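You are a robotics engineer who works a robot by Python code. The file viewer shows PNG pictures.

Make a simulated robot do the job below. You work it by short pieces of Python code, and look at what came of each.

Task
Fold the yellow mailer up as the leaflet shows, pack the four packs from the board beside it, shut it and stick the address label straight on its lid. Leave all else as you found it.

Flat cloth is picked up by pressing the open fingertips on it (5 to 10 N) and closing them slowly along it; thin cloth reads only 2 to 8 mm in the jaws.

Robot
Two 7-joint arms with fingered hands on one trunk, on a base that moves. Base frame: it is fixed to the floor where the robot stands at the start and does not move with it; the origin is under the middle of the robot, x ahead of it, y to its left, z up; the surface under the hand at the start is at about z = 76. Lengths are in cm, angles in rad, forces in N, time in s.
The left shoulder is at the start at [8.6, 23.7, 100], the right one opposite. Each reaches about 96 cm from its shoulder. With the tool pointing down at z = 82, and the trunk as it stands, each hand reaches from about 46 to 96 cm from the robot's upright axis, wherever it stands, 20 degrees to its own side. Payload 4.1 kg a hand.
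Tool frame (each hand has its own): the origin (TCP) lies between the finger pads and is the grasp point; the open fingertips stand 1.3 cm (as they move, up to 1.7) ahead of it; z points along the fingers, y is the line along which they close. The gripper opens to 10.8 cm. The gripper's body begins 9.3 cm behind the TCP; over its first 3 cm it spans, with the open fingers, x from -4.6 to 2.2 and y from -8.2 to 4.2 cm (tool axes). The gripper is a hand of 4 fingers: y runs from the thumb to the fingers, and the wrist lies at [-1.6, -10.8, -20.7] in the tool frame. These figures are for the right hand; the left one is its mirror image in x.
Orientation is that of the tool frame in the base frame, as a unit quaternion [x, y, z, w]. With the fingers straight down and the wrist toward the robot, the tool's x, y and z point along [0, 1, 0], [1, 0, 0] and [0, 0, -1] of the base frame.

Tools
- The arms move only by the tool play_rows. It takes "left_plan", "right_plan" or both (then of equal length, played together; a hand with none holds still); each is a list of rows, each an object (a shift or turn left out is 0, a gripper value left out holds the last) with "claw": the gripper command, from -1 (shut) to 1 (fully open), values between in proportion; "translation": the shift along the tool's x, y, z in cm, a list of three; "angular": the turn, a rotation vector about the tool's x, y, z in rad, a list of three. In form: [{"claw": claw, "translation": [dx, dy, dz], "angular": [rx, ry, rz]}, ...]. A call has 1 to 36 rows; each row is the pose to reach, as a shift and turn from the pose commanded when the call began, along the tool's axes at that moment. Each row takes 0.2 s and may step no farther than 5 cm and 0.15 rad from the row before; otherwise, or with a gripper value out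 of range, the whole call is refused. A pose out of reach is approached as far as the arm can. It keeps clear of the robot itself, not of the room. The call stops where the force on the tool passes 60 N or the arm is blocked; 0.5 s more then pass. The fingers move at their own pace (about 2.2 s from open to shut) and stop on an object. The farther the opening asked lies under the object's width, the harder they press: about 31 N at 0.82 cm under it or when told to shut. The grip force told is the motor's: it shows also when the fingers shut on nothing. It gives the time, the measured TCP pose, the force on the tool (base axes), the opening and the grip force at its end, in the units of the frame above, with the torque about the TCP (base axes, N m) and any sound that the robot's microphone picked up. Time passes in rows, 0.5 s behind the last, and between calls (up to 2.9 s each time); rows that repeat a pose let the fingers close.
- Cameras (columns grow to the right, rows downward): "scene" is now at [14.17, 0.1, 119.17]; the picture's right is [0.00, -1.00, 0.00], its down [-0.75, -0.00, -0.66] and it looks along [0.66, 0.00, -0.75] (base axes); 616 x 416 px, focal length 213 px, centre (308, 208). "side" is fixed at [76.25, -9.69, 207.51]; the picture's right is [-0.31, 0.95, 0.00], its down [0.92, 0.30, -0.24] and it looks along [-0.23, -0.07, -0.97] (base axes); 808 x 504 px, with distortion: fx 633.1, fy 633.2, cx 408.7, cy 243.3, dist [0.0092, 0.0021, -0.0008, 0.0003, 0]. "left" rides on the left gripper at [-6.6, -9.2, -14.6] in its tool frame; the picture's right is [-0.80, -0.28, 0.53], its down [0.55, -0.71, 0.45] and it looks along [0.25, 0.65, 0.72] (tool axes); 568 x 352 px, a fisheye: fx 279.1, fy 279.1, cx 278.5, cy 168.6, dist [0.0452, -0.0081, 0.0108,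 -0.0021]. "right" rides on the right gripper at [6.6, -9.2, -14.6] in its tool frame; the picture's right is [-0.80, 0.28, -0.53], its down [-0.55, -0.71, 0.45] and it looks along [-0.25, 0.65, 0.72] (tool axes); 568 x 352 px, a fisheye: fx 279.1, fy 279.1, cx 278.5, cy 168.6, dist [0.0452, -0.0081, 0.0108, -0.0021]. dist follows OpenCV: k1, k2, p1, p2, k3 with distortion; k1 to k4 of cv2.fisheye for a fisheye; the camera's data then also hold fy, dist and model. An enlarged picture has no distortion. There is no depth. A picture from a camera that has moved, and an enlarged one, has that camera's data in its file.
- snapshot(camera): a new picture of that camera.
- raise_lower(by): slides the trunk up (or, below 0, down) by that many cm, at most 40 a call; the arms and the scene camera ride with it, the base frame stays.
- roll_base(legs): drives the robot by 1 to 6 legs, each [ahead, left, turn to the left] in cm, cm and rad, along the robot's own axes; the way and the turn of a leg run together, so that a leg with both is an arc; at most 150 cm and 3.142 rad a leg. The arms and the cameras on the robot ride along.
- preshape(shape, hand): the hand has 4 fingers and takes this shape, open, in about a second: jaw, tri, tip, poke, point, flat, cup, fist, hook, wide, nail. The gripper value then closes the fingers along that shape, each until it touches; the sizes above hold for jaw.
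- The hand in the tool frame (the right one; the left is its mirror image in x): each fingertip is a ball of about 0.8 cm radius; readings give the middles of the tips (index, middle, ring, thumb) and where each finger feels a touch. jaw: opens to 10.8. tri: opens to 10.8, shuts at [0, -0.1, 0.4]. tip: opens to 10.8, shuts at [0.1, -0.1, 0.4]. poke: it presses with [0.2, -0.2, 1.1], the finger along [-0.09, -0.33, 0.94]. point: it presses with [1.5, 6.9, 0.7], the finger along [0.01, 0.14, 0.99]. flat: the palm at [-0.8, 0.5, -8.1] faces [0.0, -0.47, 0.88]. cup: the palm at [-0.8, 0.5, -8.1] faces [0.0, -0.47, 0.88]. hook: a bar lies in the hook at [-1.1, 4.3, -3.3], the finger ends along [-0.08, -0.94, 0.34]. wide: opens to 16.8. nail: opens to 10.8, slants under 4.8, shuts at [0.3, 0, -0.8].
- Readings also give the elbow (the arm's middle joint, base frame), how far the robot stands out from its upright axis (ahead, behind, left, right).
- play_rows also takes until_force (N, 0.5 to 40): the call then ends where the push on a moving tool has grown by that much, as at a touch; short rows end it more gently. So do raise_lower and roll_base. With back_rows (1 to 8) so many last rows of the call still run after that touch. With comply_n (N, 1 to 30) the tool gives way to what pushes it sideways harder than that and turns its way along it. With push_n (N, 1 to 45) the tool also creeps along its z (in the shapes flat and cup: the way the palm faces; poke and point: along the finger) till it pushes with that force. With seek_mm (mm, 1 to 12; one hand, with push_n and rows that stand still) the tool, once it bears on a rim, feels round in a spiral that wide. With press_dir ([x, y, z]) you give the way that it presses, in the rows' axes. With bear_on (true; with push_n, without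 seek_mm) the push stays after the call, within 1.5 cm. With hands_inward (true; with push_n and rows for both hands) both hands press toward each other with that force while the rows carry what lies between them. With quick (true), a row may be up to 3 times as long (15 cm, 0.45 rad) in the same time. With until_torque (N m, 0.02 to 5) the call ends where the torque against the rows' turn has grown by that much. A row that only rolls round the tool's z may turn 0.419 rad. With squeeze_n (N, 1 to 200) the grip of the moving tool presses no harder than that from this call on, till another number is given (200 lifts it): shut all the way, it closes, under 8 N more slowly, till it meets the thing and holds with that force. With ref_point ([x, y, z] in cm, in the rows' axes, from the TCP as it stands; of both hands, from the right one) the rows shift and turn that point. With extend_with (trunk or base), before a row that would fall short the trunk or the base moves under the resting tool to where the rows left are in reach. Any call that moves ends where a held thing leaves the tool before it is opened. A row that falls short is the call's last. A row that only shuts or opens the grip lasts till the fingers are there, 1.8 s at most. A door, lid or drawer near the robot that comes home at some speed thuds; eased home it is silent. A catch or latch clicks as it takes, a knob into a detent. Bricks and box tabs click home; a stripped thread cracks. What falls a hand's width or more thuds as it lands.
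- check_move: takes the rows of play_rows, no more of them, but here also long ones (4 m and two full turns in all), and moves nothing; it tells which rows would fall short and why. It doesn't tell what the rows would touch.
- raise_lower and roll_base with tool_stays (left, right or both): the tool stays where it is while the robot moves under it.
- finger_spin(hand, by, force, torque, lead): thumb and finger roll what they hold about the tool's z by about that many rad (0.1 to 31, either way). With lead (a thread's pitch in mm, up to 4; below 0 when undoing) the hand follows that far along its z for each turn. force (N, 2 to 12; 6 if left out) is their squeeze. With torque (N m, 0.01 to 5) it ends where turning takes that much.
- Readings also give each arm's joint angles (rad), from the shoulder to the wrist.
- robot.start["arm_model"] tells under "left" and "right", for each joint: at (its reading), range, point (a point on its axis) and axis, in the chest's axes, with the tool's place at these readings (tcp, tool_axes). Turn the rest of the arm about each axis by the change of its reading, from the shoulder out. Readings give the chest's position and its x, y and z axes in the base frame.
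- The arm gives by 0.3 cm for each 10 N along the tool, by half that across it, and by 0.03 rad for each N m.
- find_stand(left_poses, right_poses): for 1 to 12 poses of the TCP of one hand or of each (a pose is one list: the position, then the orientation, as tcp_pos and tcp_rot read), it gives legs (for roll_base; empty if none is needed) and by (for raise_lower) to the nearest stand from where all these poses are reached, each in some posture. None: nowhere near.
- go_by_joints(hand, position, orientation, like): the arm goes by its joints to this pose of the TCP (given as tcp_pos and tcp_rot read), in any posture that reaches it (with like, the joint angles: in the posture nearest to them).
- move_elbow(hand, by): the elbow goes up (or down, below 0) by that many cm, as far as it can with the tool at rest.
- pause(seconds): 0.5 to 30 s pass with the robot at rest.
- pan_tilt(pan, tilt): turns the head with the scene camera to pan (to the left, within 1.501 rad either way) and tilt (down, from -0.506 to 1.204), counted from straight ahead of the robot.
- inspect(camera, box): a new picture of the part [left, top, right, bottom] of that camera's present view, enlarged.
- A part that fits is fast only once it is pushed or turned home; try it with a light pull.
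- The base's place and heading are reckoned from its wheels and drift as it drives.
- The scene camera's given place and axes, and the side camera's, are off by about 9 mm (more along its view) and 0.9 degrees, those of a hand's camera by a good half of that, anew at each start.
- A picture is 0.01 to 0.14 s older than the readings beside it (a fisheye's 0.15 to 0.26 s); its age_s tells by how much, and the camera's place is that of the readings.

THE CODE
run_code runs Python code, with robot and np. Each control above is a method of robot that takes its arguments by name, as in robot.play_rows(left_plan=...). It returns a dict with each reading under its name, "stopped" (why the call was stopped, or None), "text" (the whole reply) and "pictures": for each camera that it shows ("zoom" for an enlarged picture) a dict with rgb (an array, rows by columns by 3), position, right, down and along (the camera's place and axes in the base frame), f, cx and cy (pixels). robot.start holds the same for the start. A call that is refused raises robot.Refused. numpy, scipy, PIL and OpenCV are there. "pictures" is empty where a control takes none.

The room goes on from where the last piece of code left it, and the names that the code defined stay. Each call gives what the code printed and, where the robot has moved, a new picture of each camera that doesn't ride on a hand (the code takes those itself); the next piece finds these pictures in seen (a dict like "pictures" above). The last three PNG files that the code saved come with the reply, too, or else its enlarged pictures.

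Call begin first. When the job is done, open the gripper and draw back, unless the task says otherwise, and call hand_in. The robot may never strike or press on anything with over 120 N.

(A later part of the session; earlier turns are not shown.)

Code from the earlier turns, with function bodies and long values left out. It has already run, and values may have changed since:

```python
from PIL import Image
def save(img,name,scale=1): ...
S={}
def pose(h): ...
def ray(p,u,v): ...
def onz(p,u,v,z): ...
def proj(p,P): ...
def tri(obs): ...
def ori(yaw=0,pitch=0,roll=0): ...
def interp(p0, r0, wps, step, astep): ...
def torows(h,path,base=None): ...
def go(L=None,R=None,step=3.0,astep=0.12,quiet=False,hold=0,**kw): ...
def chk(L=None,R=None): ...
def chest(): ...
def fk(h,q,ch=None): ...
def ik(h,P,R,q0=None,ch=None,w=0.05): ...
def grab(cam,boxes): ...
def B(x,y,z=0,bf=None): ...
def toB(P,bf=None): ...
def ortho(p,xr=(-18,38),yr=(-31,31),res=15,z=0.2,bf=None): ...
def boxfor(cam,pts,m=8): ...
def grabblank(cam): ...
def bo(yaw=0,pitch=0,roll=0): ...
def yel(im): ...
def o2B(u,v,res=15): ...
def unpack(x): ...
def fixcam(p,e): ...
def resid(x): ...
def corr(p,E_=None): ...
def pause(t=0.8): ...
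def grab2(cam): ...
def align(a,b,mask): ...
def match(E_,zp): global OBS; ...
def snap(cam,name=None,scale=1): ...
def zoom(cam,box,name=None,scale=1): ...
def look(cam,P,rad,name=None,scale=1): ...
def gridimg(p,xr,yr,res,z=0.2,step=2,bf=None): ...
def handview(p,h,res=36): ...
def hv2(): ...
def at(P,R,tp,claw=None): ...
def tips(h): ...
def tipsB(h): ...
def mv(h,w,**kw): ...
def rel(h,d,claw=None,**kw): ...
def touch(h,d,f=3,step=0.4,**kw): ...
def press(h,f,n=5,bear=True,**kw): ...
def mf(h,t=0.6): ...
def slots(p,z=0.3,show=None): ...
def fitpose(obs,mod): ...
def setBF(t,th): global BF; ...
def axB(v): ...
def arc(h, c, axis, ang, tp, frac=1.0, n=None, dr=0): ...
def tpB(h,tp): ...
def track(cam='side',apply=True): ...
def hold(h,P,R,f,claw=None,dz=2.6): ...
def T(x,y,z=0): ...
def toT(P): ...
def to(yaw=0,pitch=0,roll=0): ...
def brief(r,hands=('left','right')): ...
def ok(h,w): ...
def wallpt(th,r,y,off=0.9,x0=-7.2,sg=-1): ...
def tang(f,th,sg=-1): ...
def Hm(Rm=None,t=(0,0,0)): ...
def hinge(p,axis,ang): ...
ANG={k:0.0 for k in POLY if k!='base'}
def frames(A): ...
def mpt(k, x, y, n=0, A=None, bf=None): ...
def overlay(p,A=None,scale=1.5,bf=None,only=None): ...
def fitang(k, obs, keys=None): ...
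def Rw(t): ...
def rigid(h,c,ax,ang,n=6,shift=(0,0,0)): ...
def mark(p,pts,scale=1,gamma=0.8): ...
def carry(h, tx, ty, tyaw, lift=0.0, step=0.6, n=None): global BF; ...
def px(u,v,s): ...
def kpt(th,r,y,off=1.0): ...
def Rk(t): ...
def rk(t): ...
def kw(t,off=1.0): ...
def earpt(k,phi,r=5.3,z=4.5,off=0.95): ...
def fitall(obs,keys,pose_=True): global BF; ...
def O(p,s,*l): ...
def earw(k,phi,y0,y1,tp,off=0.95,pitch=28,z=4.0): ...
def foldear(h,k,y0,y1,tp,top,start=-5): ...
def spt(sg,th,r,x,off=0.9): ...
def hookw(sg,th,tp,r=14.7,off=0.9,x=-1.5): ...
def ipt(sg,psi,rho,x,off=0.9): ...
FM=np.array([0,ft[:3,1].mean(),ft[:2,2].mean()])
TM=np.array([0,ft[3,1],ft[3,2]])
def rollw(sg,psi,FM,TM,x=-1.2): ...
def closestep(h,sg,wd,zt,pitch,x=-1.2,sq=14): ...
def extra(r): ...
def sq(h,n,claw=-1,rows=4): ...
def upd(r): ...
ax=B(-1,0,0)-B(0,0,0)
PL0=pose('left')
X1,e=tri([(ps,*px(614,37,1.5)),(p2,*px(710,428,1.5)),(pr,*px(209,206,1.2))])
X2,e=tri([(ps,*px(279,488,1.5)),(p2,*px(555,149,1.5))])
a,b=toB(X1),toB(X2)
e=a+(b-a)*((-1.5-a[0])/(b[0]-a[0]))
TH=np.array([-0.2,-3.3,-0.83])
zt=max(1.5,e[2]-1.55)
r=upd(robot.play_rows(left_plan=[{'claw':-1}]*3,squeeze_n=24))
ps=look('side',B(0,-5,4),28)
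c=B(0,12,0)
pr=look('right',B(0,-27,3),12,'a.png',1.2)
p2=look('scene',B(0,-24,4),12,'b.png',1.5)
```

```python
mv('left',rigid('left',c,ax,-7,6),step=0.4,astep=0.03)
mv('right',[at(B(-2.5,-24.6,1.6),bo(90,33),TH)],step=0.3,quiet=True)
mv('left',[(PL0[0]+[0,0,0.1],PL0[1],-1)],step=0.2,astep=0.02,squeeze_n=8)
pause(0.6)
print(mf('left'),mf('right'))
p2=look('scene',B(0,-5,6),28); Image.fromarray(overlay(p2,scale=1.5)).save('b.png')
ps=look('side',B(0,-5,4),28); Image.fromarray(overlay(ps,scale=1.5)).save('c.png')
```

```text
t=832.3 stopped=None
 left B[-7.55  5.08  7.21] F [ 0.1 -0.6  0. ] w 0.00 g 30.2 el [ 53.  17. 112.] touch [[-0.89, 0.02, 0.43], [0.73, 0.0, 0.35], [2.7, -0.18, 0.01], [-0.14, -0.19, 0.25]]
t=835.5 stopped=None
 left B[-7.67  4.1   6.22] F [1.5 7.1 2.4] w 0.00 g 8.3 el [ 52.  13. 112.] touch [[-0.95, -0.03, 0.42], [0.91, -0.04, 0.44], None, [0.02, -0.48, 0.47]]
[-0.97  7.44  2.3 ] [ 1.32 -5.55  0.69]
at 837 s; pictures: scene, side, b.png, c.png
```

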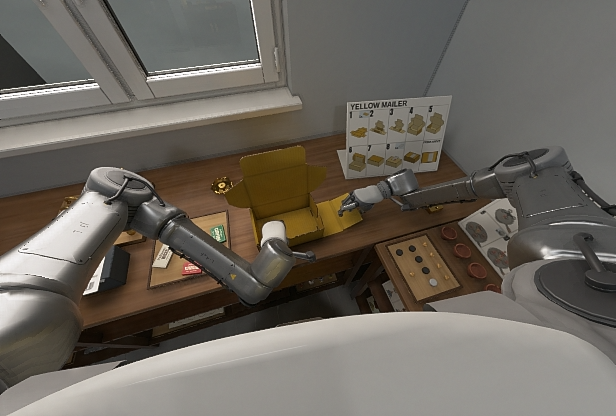

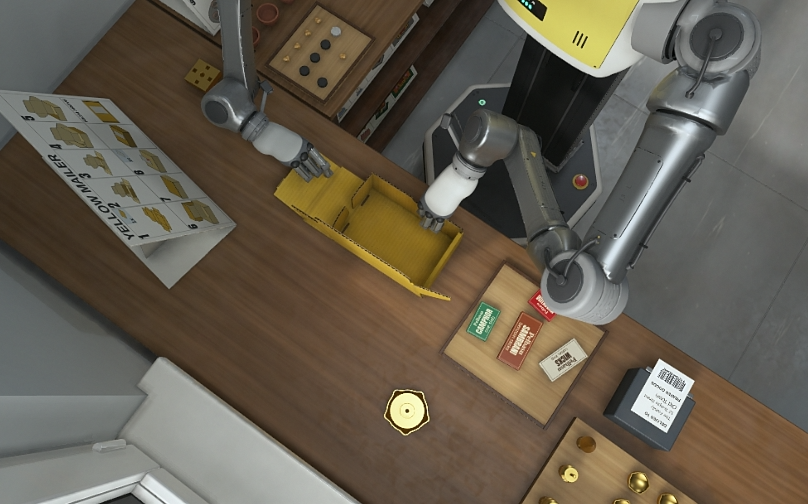

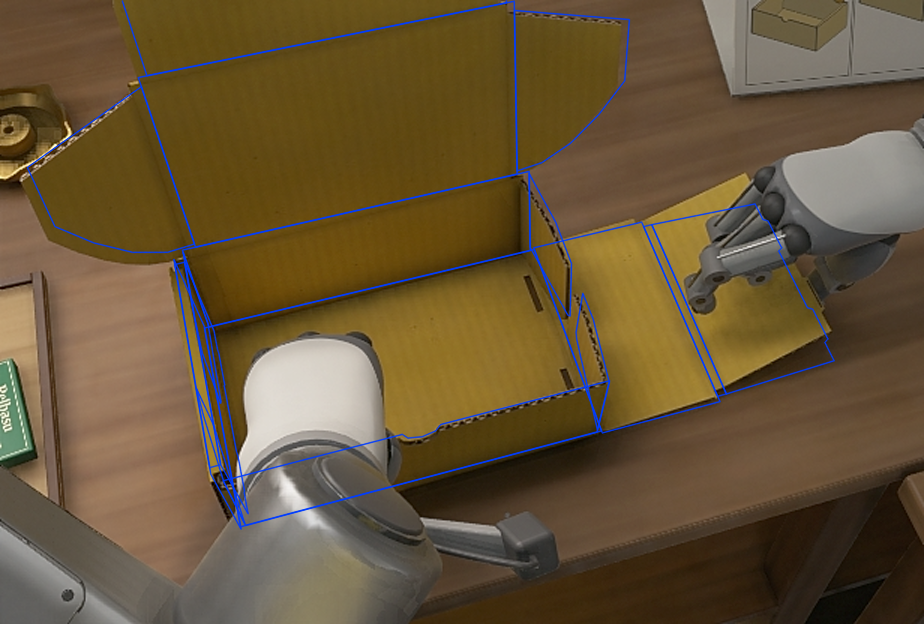

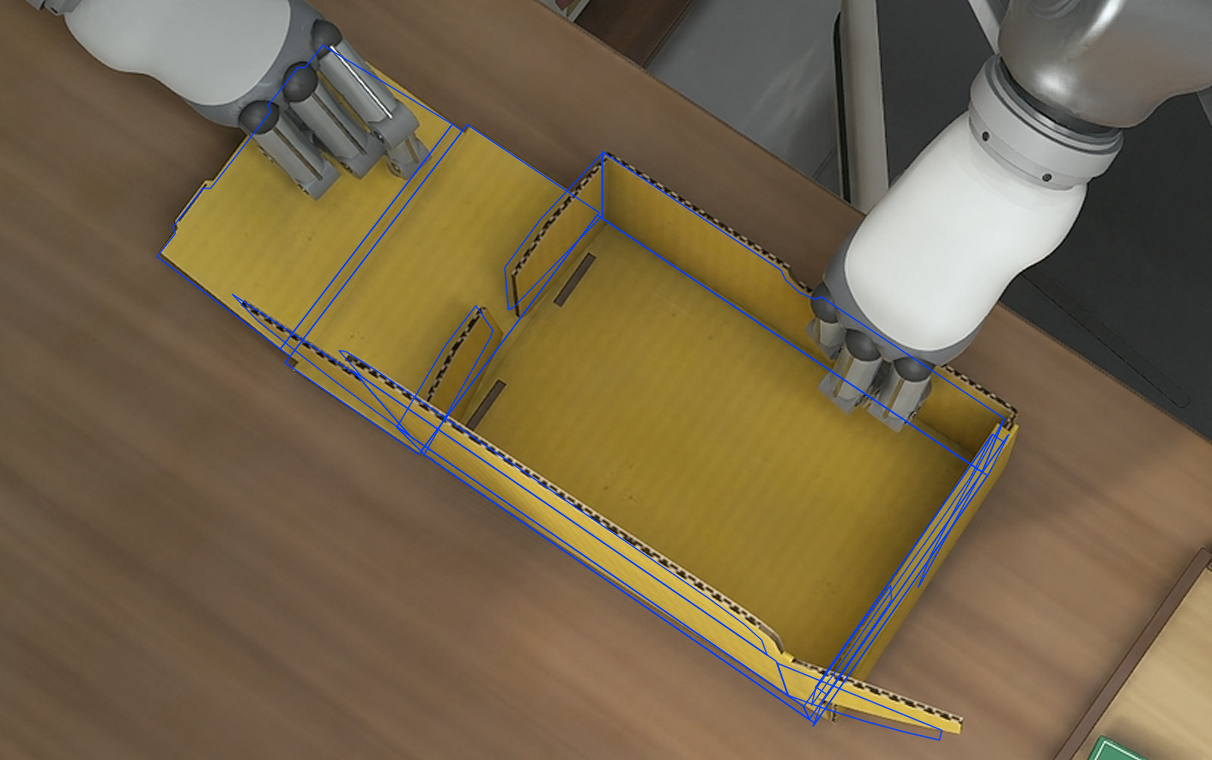

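```python
rel('right',(0,-0.9,0.2),step=0.2)
print(mf('left'),mf('right'))
r=upd(robot.play_rows(left_plan=[{'claw':-0.45}]*4))
rel('left',(0,0,7),step=1.0)
pause(0.6)
p2=look('scene',B(0,-5,6),28); Image.fromarray(overlay(p2,scale=1.5)).save('b.png')
ps=look('side',B(0,-5,4),28); Image.fromarray(overlay(ps,scale=1.5)).save('c.png')
print(slots(ps))
```

```text
t=838.8 stopped=None
 right B[ -2.65 -22.23   2.89] F [-0.1 -1.2 -0.2] w 4.86 g 0.0 el [ 10. -60. 115.] touch [None, None, None, [-0.23, -3.82, -3.24]]
[-0.11 -0.05 -0.02] [ 0.03 -0.11 -0.63]
t=847.7 stopped=None
 left B[-7.8   4.02 13.15] F [ 0.   0.2 -0.5] w 2.55 g 0.2 el [ 54.  12. 115.]
[[ -3.97 -10.54]]
at 848 s; pictures: scene, side, b.png, c.png
```

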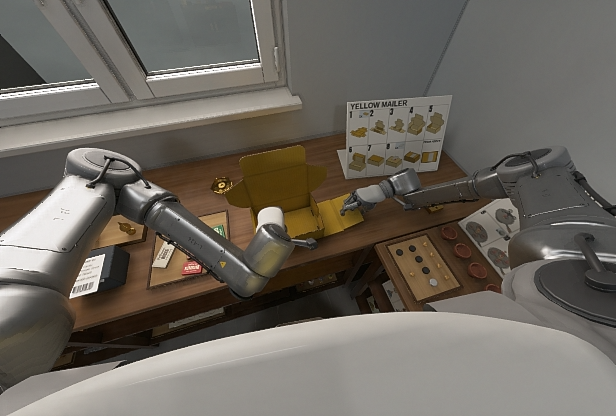

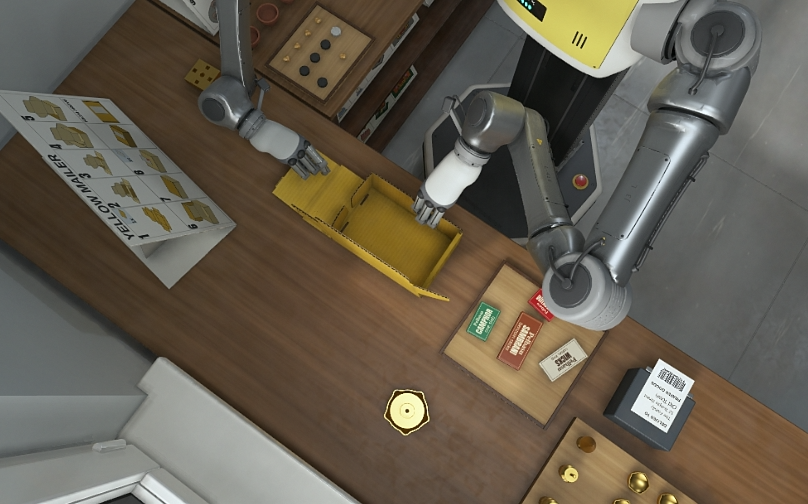

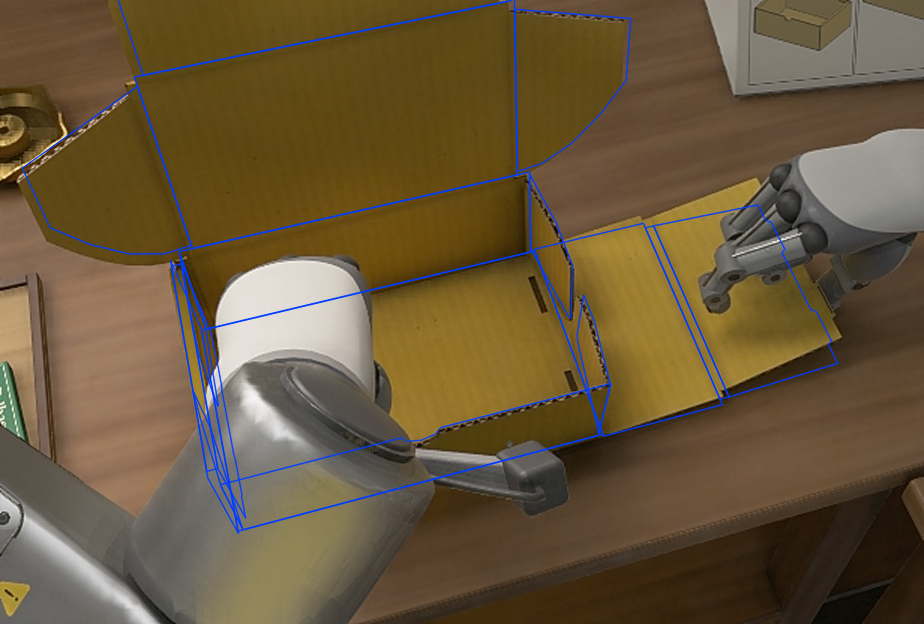

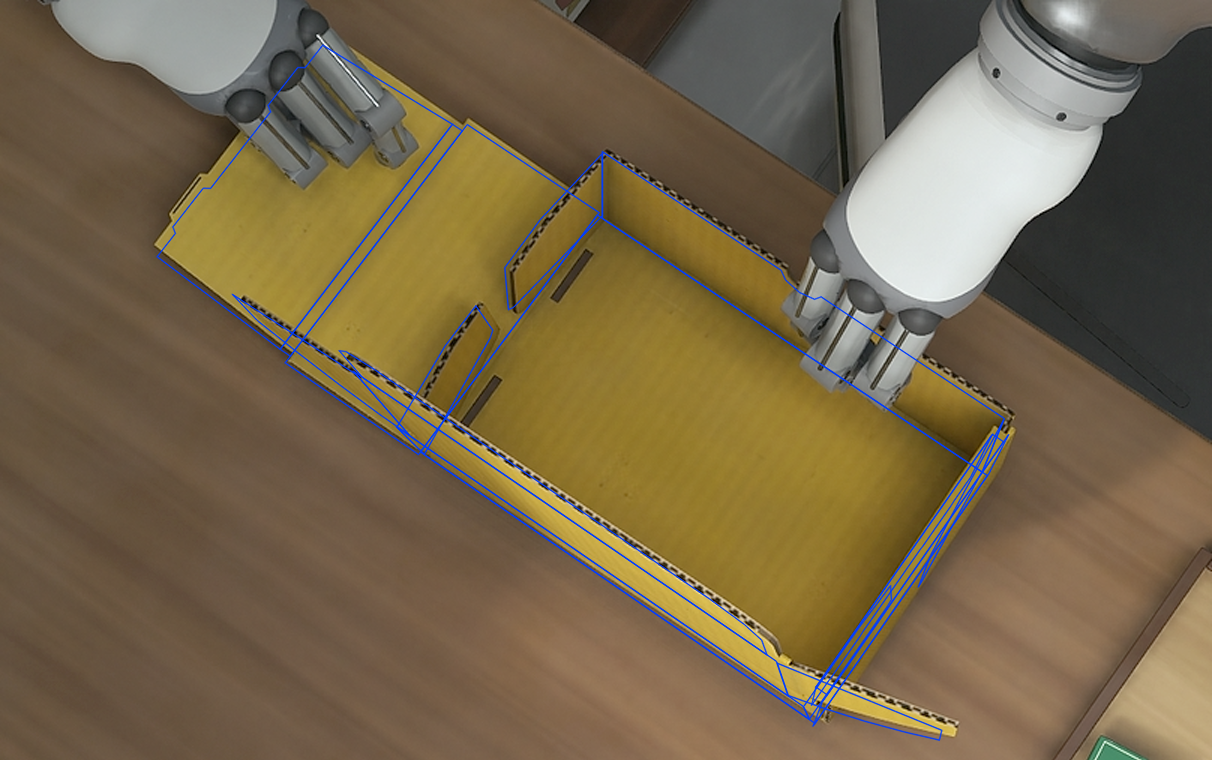

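```python
setBF((-0.1,0.1),0.0)
W=[(B(-5,5,15),bo(-45,4),0.0),(B(-1.8,4.0,13),bo(-88,0),0.35)]
print(ok('left',W))
mv('left',W,step=1.0,astep=0.08,squeeze_n=200)
mv('left',(B(-1.8,4.0,4.2),bo(-88,0),0.35),step=0.5,until_force=4)
print(tipsB('left'))
hold('left',B(-1.8,4.0,1.5),bo(-88,0),15,0.35)
pause(0.6)
ps=look('side',B(0,-5,4),28); Image.fromarray(overlay(ps,scale=1.5)).save('c.png')
print(slots(ps),tipsB('right'),toB(at(*pose('right'),-TH)[0]))
```

```text
True
t=853.0 stopped=None
 left B[-1.72  3.87 13.  ] F [ 0.5  0.5 -0.1] w 7.12 g 0.0 el [ 56.  18. 132.]
t=857.1 stopped=None
 left B[-1.94  3.95  4.18] F [-0.8  0.  -1. ] w 7.12 g 0.0 el [ 56.  18. 124.]
[[-2.6  -0.5   3.84]
 [-0.88 -0.37  3.77]
 [ 0.97 -0.47  4.23]
 [-1.51  8.39  3.81]]
hold left [-1.71  3.93  1.56] [0.56, 0.04, 13.23] None
[[ -3.83 -10.51]] [[ -2.66 -19.85   5.31]
 [ -1.63 -25.19   6.93]
 [  0.09 -25.95   7.4 ]
 [ -2.36 -25.35   1.87]] [ -2.41 -25.35   1.79]
at 863 s; pictures: scene, side, c.png
```

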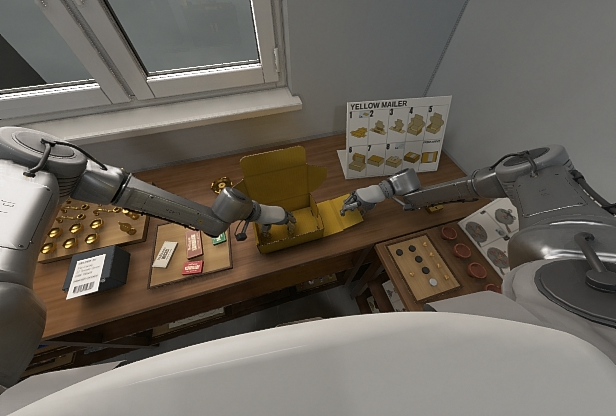

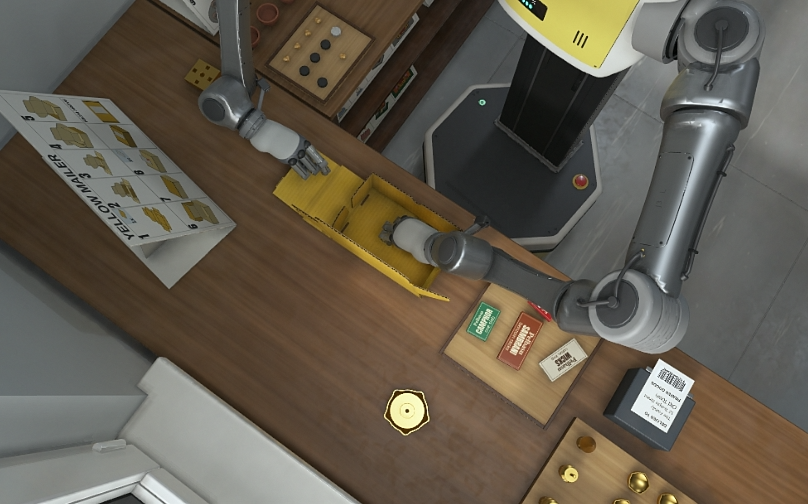

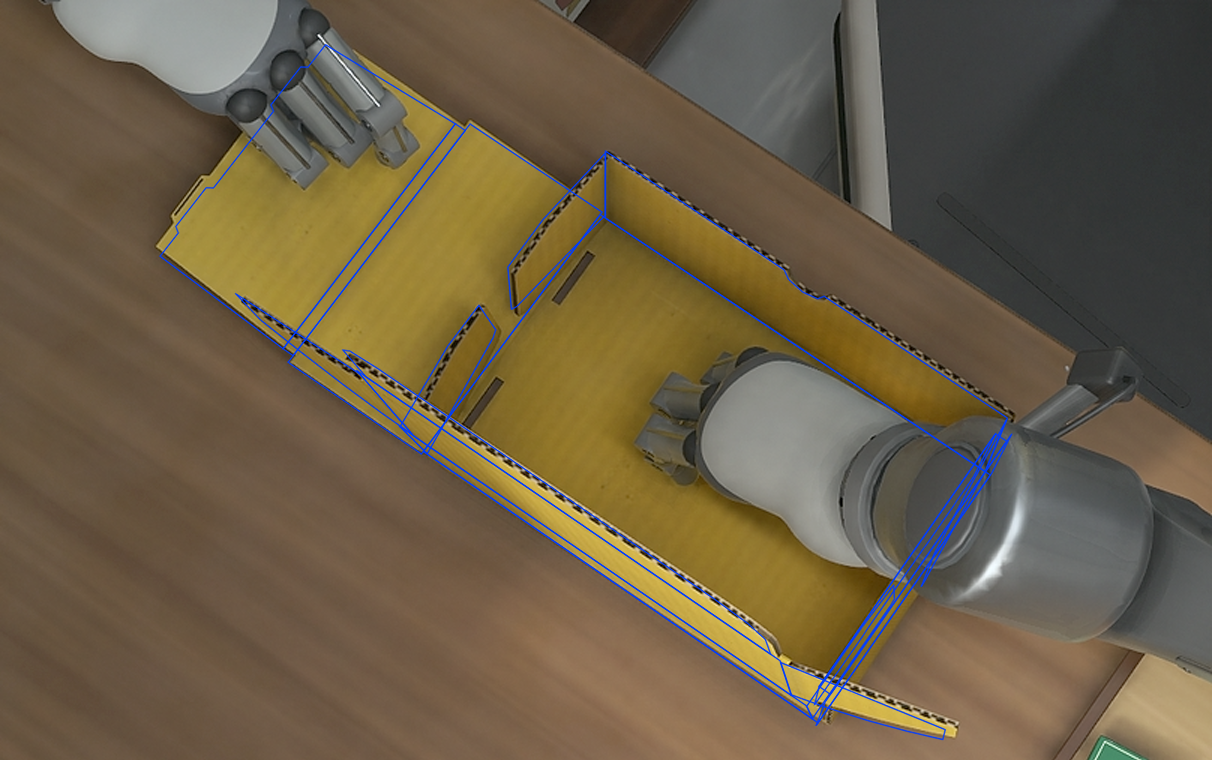

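```python
setBF((-0.05,0.12),0.0)
W=[hookw(-1,th,TH,r=14.3,x=np.interp(th,[10,30],[-2.4,-1.5])) for th in np.arange(12,67,3)]
print(ok('right',W[::2]))
r=mv('right',W,step=0.8,astep=0.05)
print(mf('right'),mf('left'),S['right_touch'],toB(pose('left')[0]))
ANG.update(sR=64,rR=5,iR=5)
p2=look('scene',B(0,-12,8),22); Image.fromarray(overlay(p2,scale=1.5)).save('b.png')
ps=look('side',B(0,-10,6),22); Image.fromarray(overlay(ps,scale=1.5)).save('c.png')
```

```text
True
t=867.5 stopped=None
 right B[ -1.62 -14.75  13.16] F [ 0.  -1.3 -0.5] w 4.82 g 0.1 el [ 12. -61. 125.] touch [None, None, None, [-0.22, -2.42, -0.85]]
[-0.32 -0.75  0.04] [-0.87 -0.79 14.33] [None, None, None, [-0.14, -2.4, -0.78]] [-1.68  3.75  1.52]
at 869 s; pictures: scene, side, b.png, c.png
```

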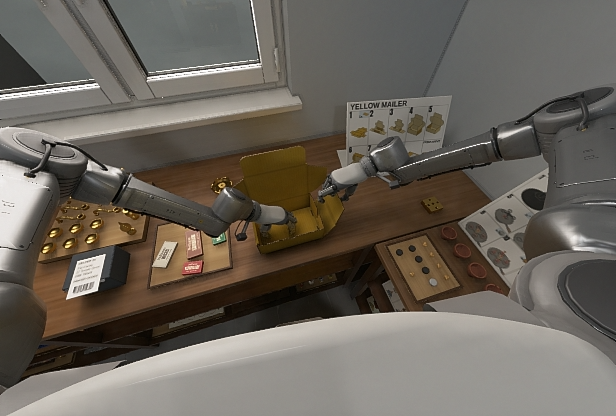

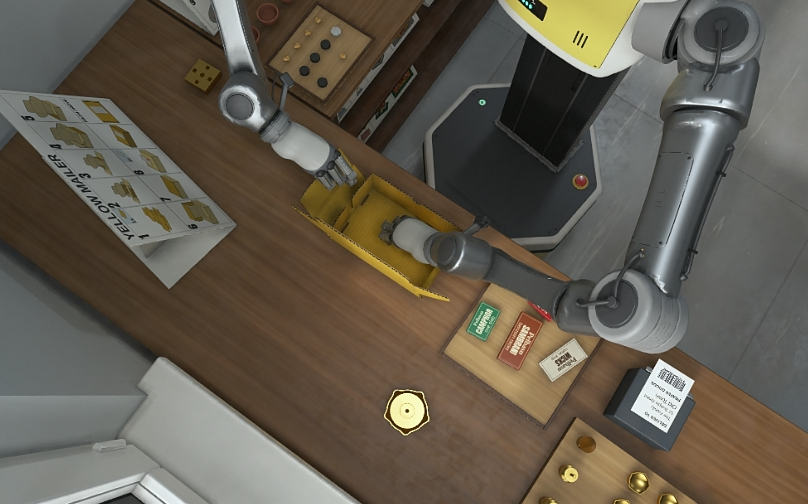

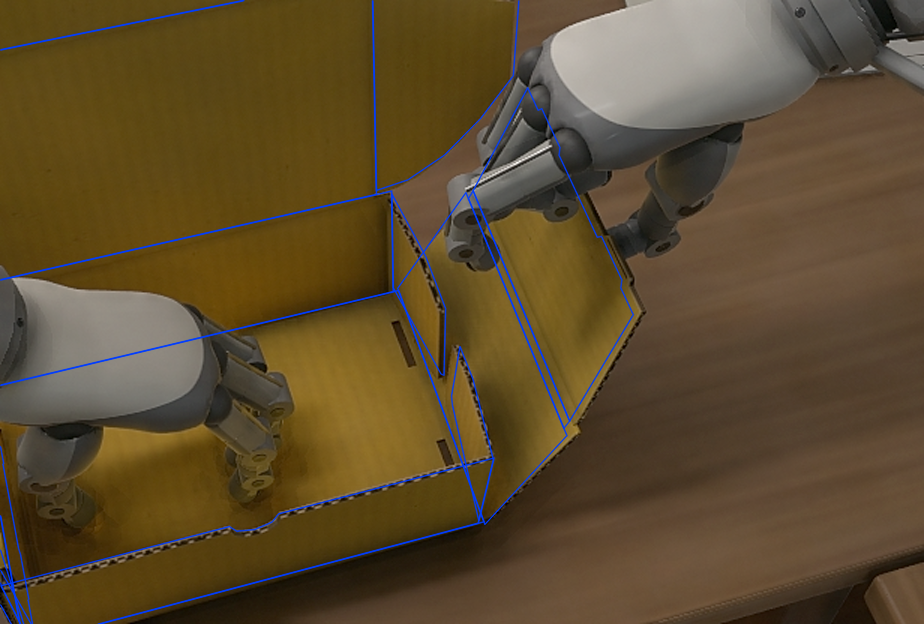

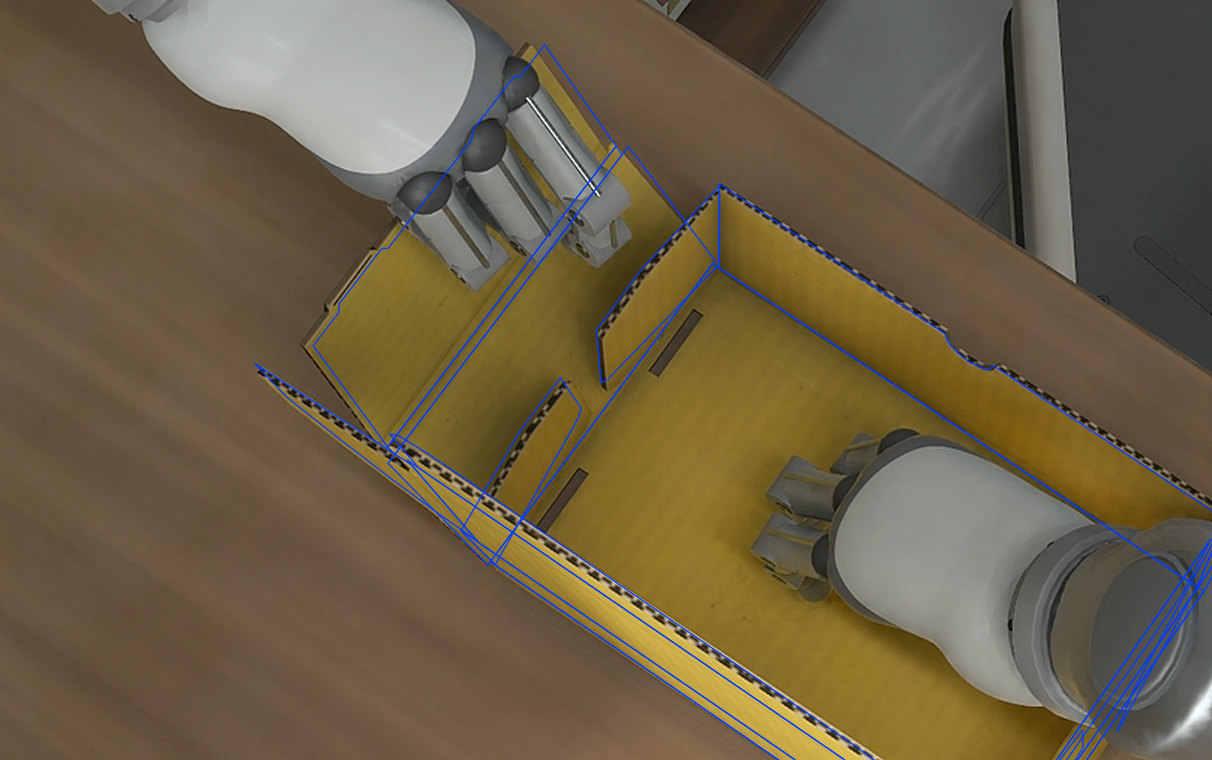

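```python
W=[hookw(-1,th,TH,r=14.3) for th in np.arange(68,101,2.5)]
print(ok('right',W[::2]))
r=mv('right',W,step=0.6,astep=0.05)
print(mf('right'),mf('left'),S['right_touch'],toB(pose('left')[0]),tipsB('right'))
ANG.update(sR=90,rR=10,iR=10)
p2=look('scene',B(0,-10,8),18); Image.fromarray(overlay(p2,scale=1.5)).save('b.png')
ps=look('side',B(0,-10,8),18); Image.fromarray(overlay(ps,scale=1.5)).save('c.png')
pl=look('left',B(0,-11,8),12,'a.png',1.2)
```

```text
True
t=874.8 stopped=None
 right B[-1.72 -6.27 14.17] F [ 0.9 -1.3  1.2] w 4.88 g 0.1 el [ 20. -57. 130.] touch [None, None, None, [-0.6, -2.81, 0.03]]
[-0.04 -1.61  0.08] [ 0.48 -0.36 16.04] [None, None, None, [-0.64, -2.61, -0.14]] [-1.68  3.71  1.65] [[-1.74 -3.19 15.42]
 [-0.75 -7.38 19.13]
 [ 0.96 -7.89 19.87]
 [-1.65 -9.47 14.61]]
at 876 s; pictures: scene, side, b.png, c.png, a.png
```

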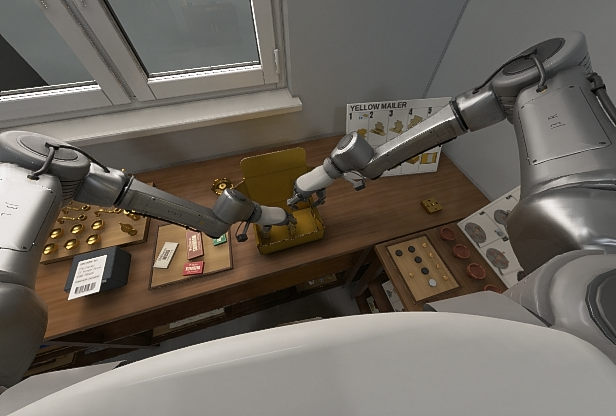

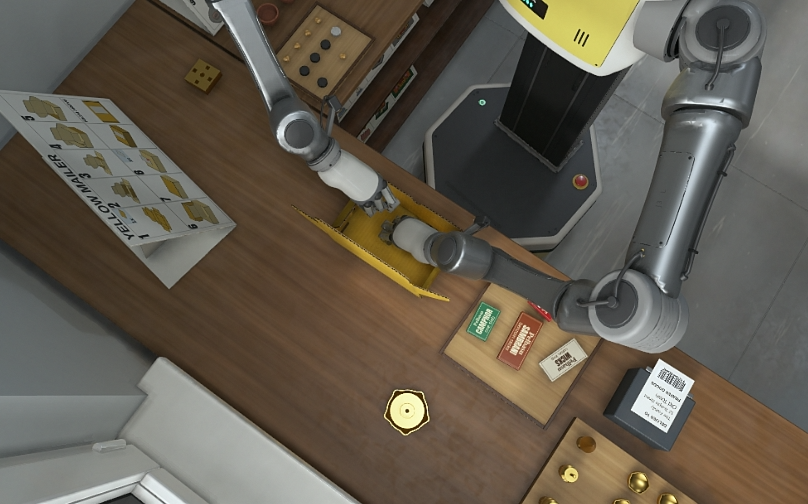

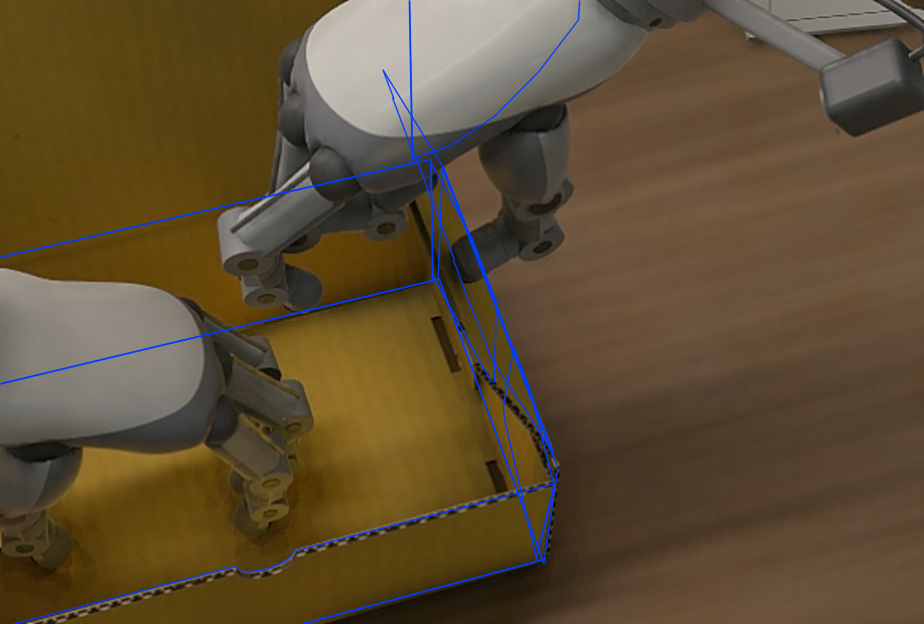

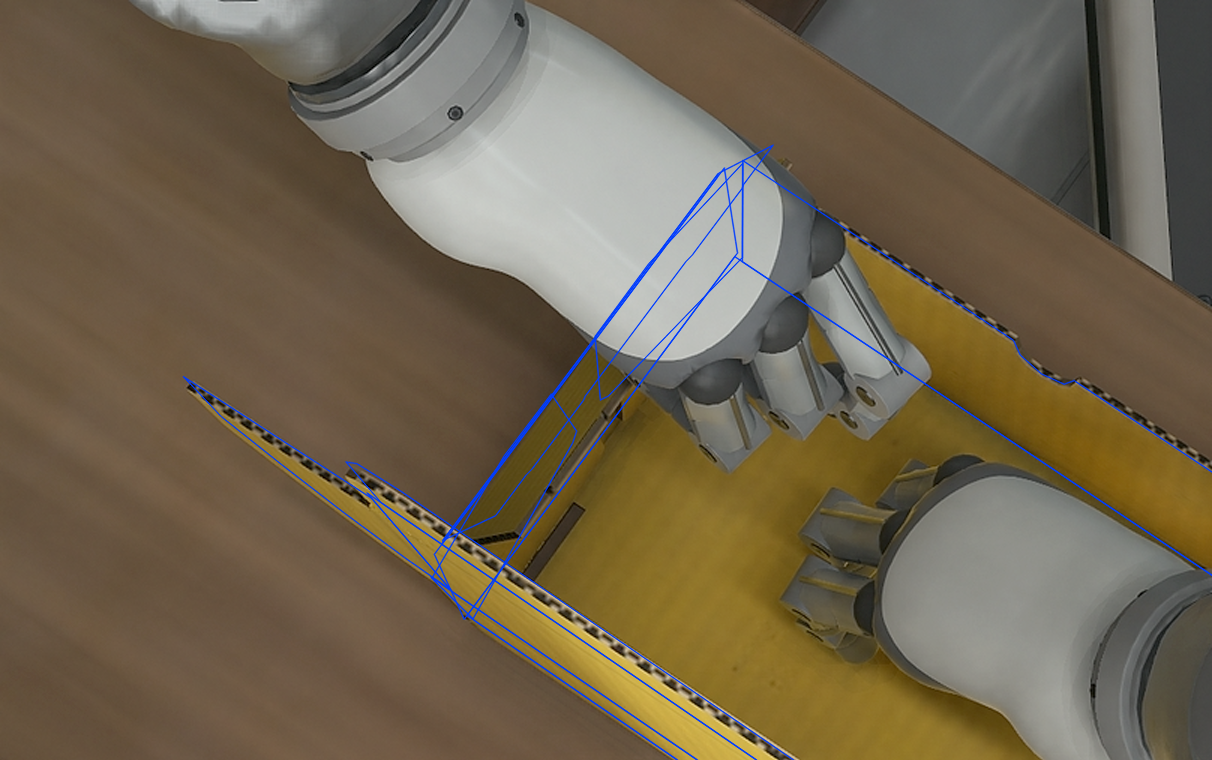

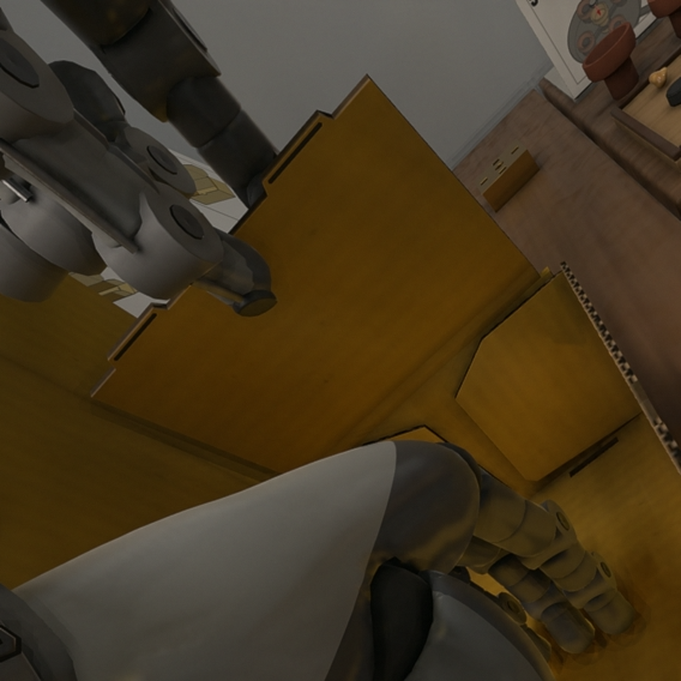

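```python
W=[at(ipt(-1,ps_,5.9,-1.5),bo(90,np.interp(ps_,[26,65],[10,38])),TH) for ps_ in np.arange(26,66,3)]
print(ok('right',W[::2]))
r=mv('right',W,step=0.5,astep=0.05)
print(mf('right'),mf('left'),S['right_touch'],toB(pose('left')[0]),tipsB('right'))
ANG.update(sR=90,rR=33,iR=32)
p2=look('scene',B(0,-8,8),18); Image.fromarray(overlay(p2,scale=1.5)).save('b.png')
ps=look('side',B(0,-8,8),18); Image.fromarray(overlay(ps,scale=1.5)).save('c.png')
pl=look('left',B(0,-11,8),12,'a.png',1.2)
```

```text
True
t=879.1 stopped=None
 right B[-1.58 -2.93 13.21] F [0.  0.1 1. ] w 4.86 g 0.2 el [ 13. -59. 115.] touch [None, None, None, [0.34, -2.62, 0.03]]
[ 0.07 -0.43  1.4 ] [ 0.37 -0.38 15.9 ] [None, None, None, [0.29, -2.84, 0.11]] [-1.68  3.72  1.65] [[-1.6  -0.83 15.81]
 [-0.61 -6.29 16.98]
 [ 1.11 -7.1  17.38]
 [-1.44 -5.83 11.98]]
at 880 s; pictures: scene, side, b.png, c.png, a.png
```

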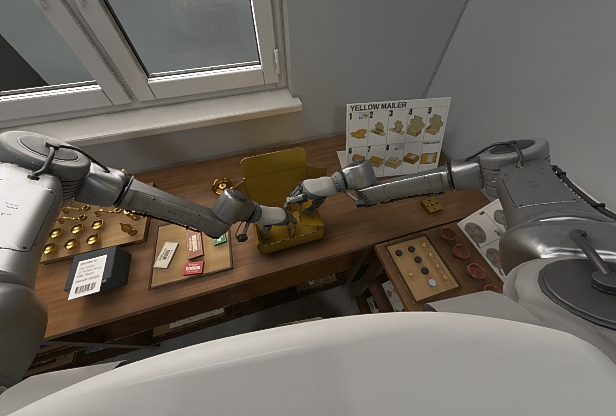

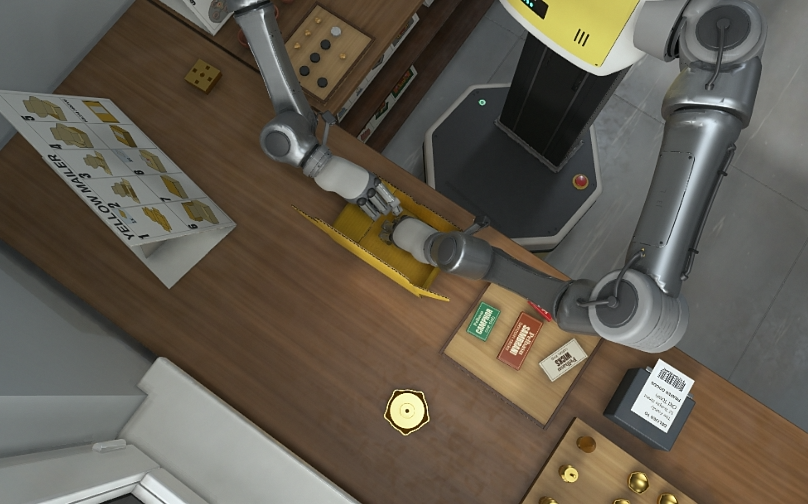

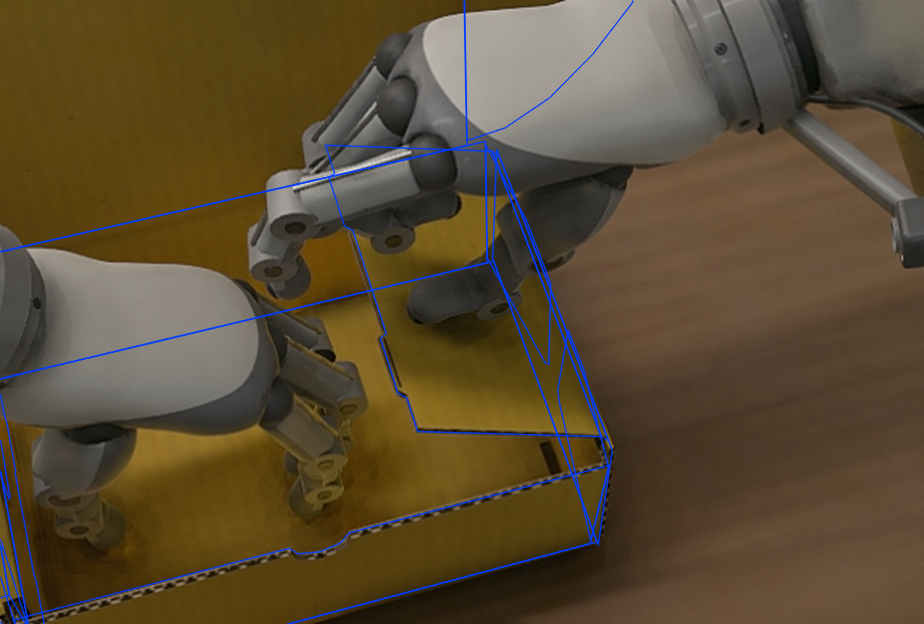

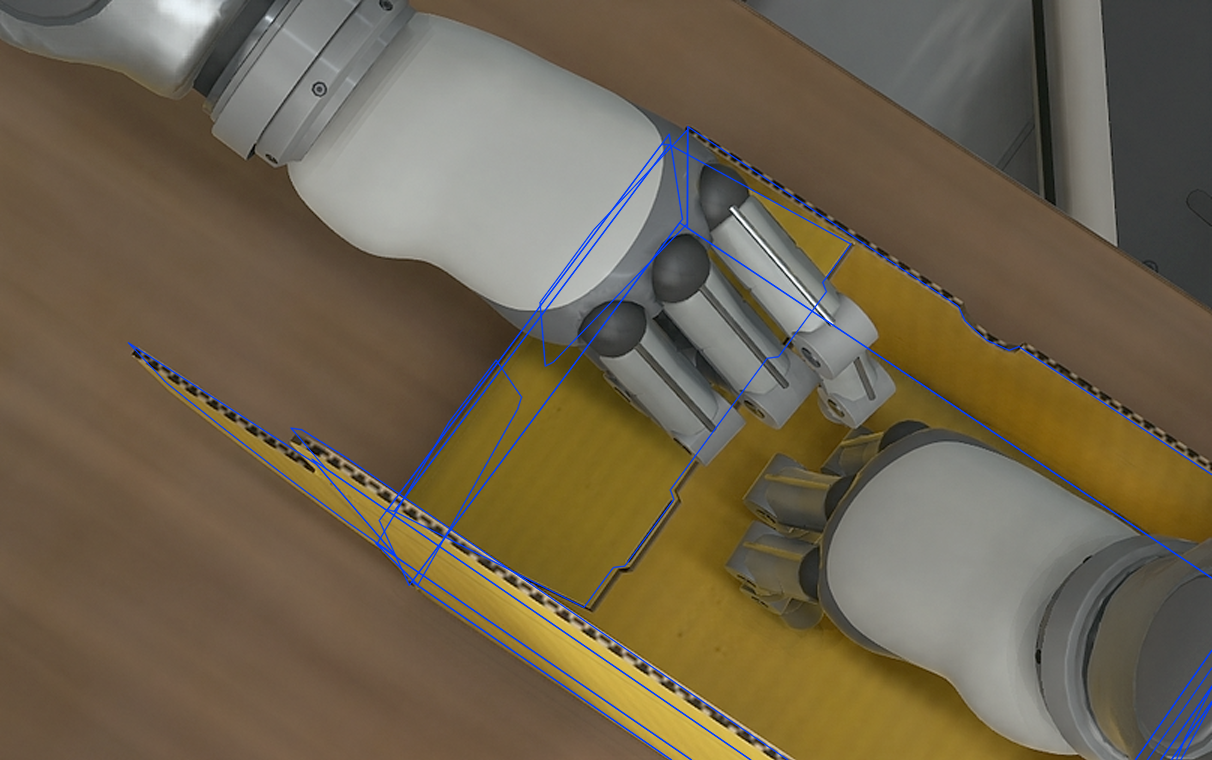

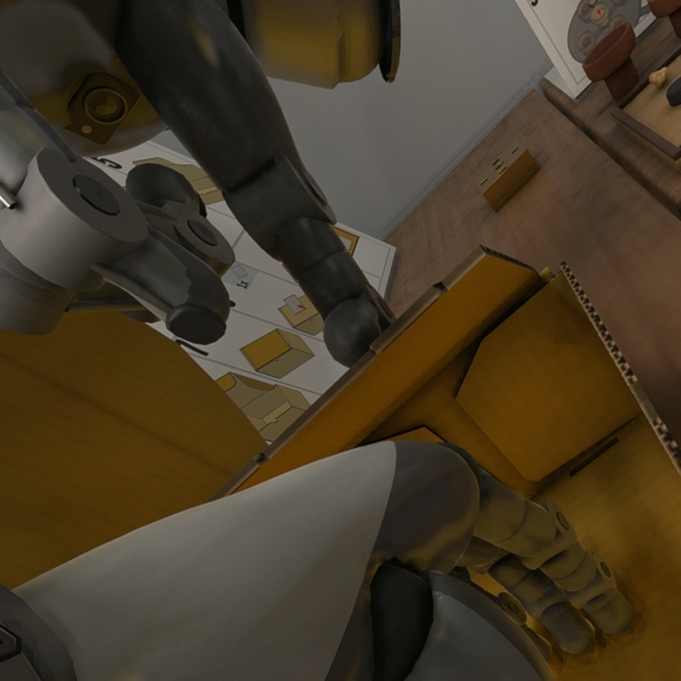

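```python
print(FM,TM)
W=[at(ipt(-1,ps_,5.9,-1.5),bo(90,np.interp(ps_,[26,65],[20,38])),TH) for ps_ in np.arange(60,25,-6)]
W+=[at(B(-1.5,-13,16.5),bo(90,22),TH),at(B(-1.5,-19,18),bo(90,25),TH),at(B(-1.5,-24,18),bo(90,30),TH)]
print(ok('right',W))
r=mv('right',W,step=0.8,astep=0.06)
pause(0.6)
ANG.update(sR=69,rR=19,iR=19)
p2=look('scene',B(0,-12,8),18); Image.fromarray(overlay(p2,scale=1.5)).save('b.png')
ps=look('side',B(0,-12,8),18); Image.fromarray(overlay(ps,scale=1.5)).save('c.png')
print(tipsB('right'))
```

```text
[0.   3.35 0.41] [ 0.   -3.41  0.27]
True
t=886.2 stopped=None
 right B[ -1.83 -20.84  18.85] F [ 0.2 -0.2  0.1] w 4.83 g 0.1 el [  6. -63. 126.]
[[ -1.85 -18.43  21.17]
 [ -0.85 -23.69  23.04]
 [  0.86 -24.44  23.55]
 [ -1.56 -23.98  17.99]]
at 887 s; pictures: scene, side, b.png, c.png
```

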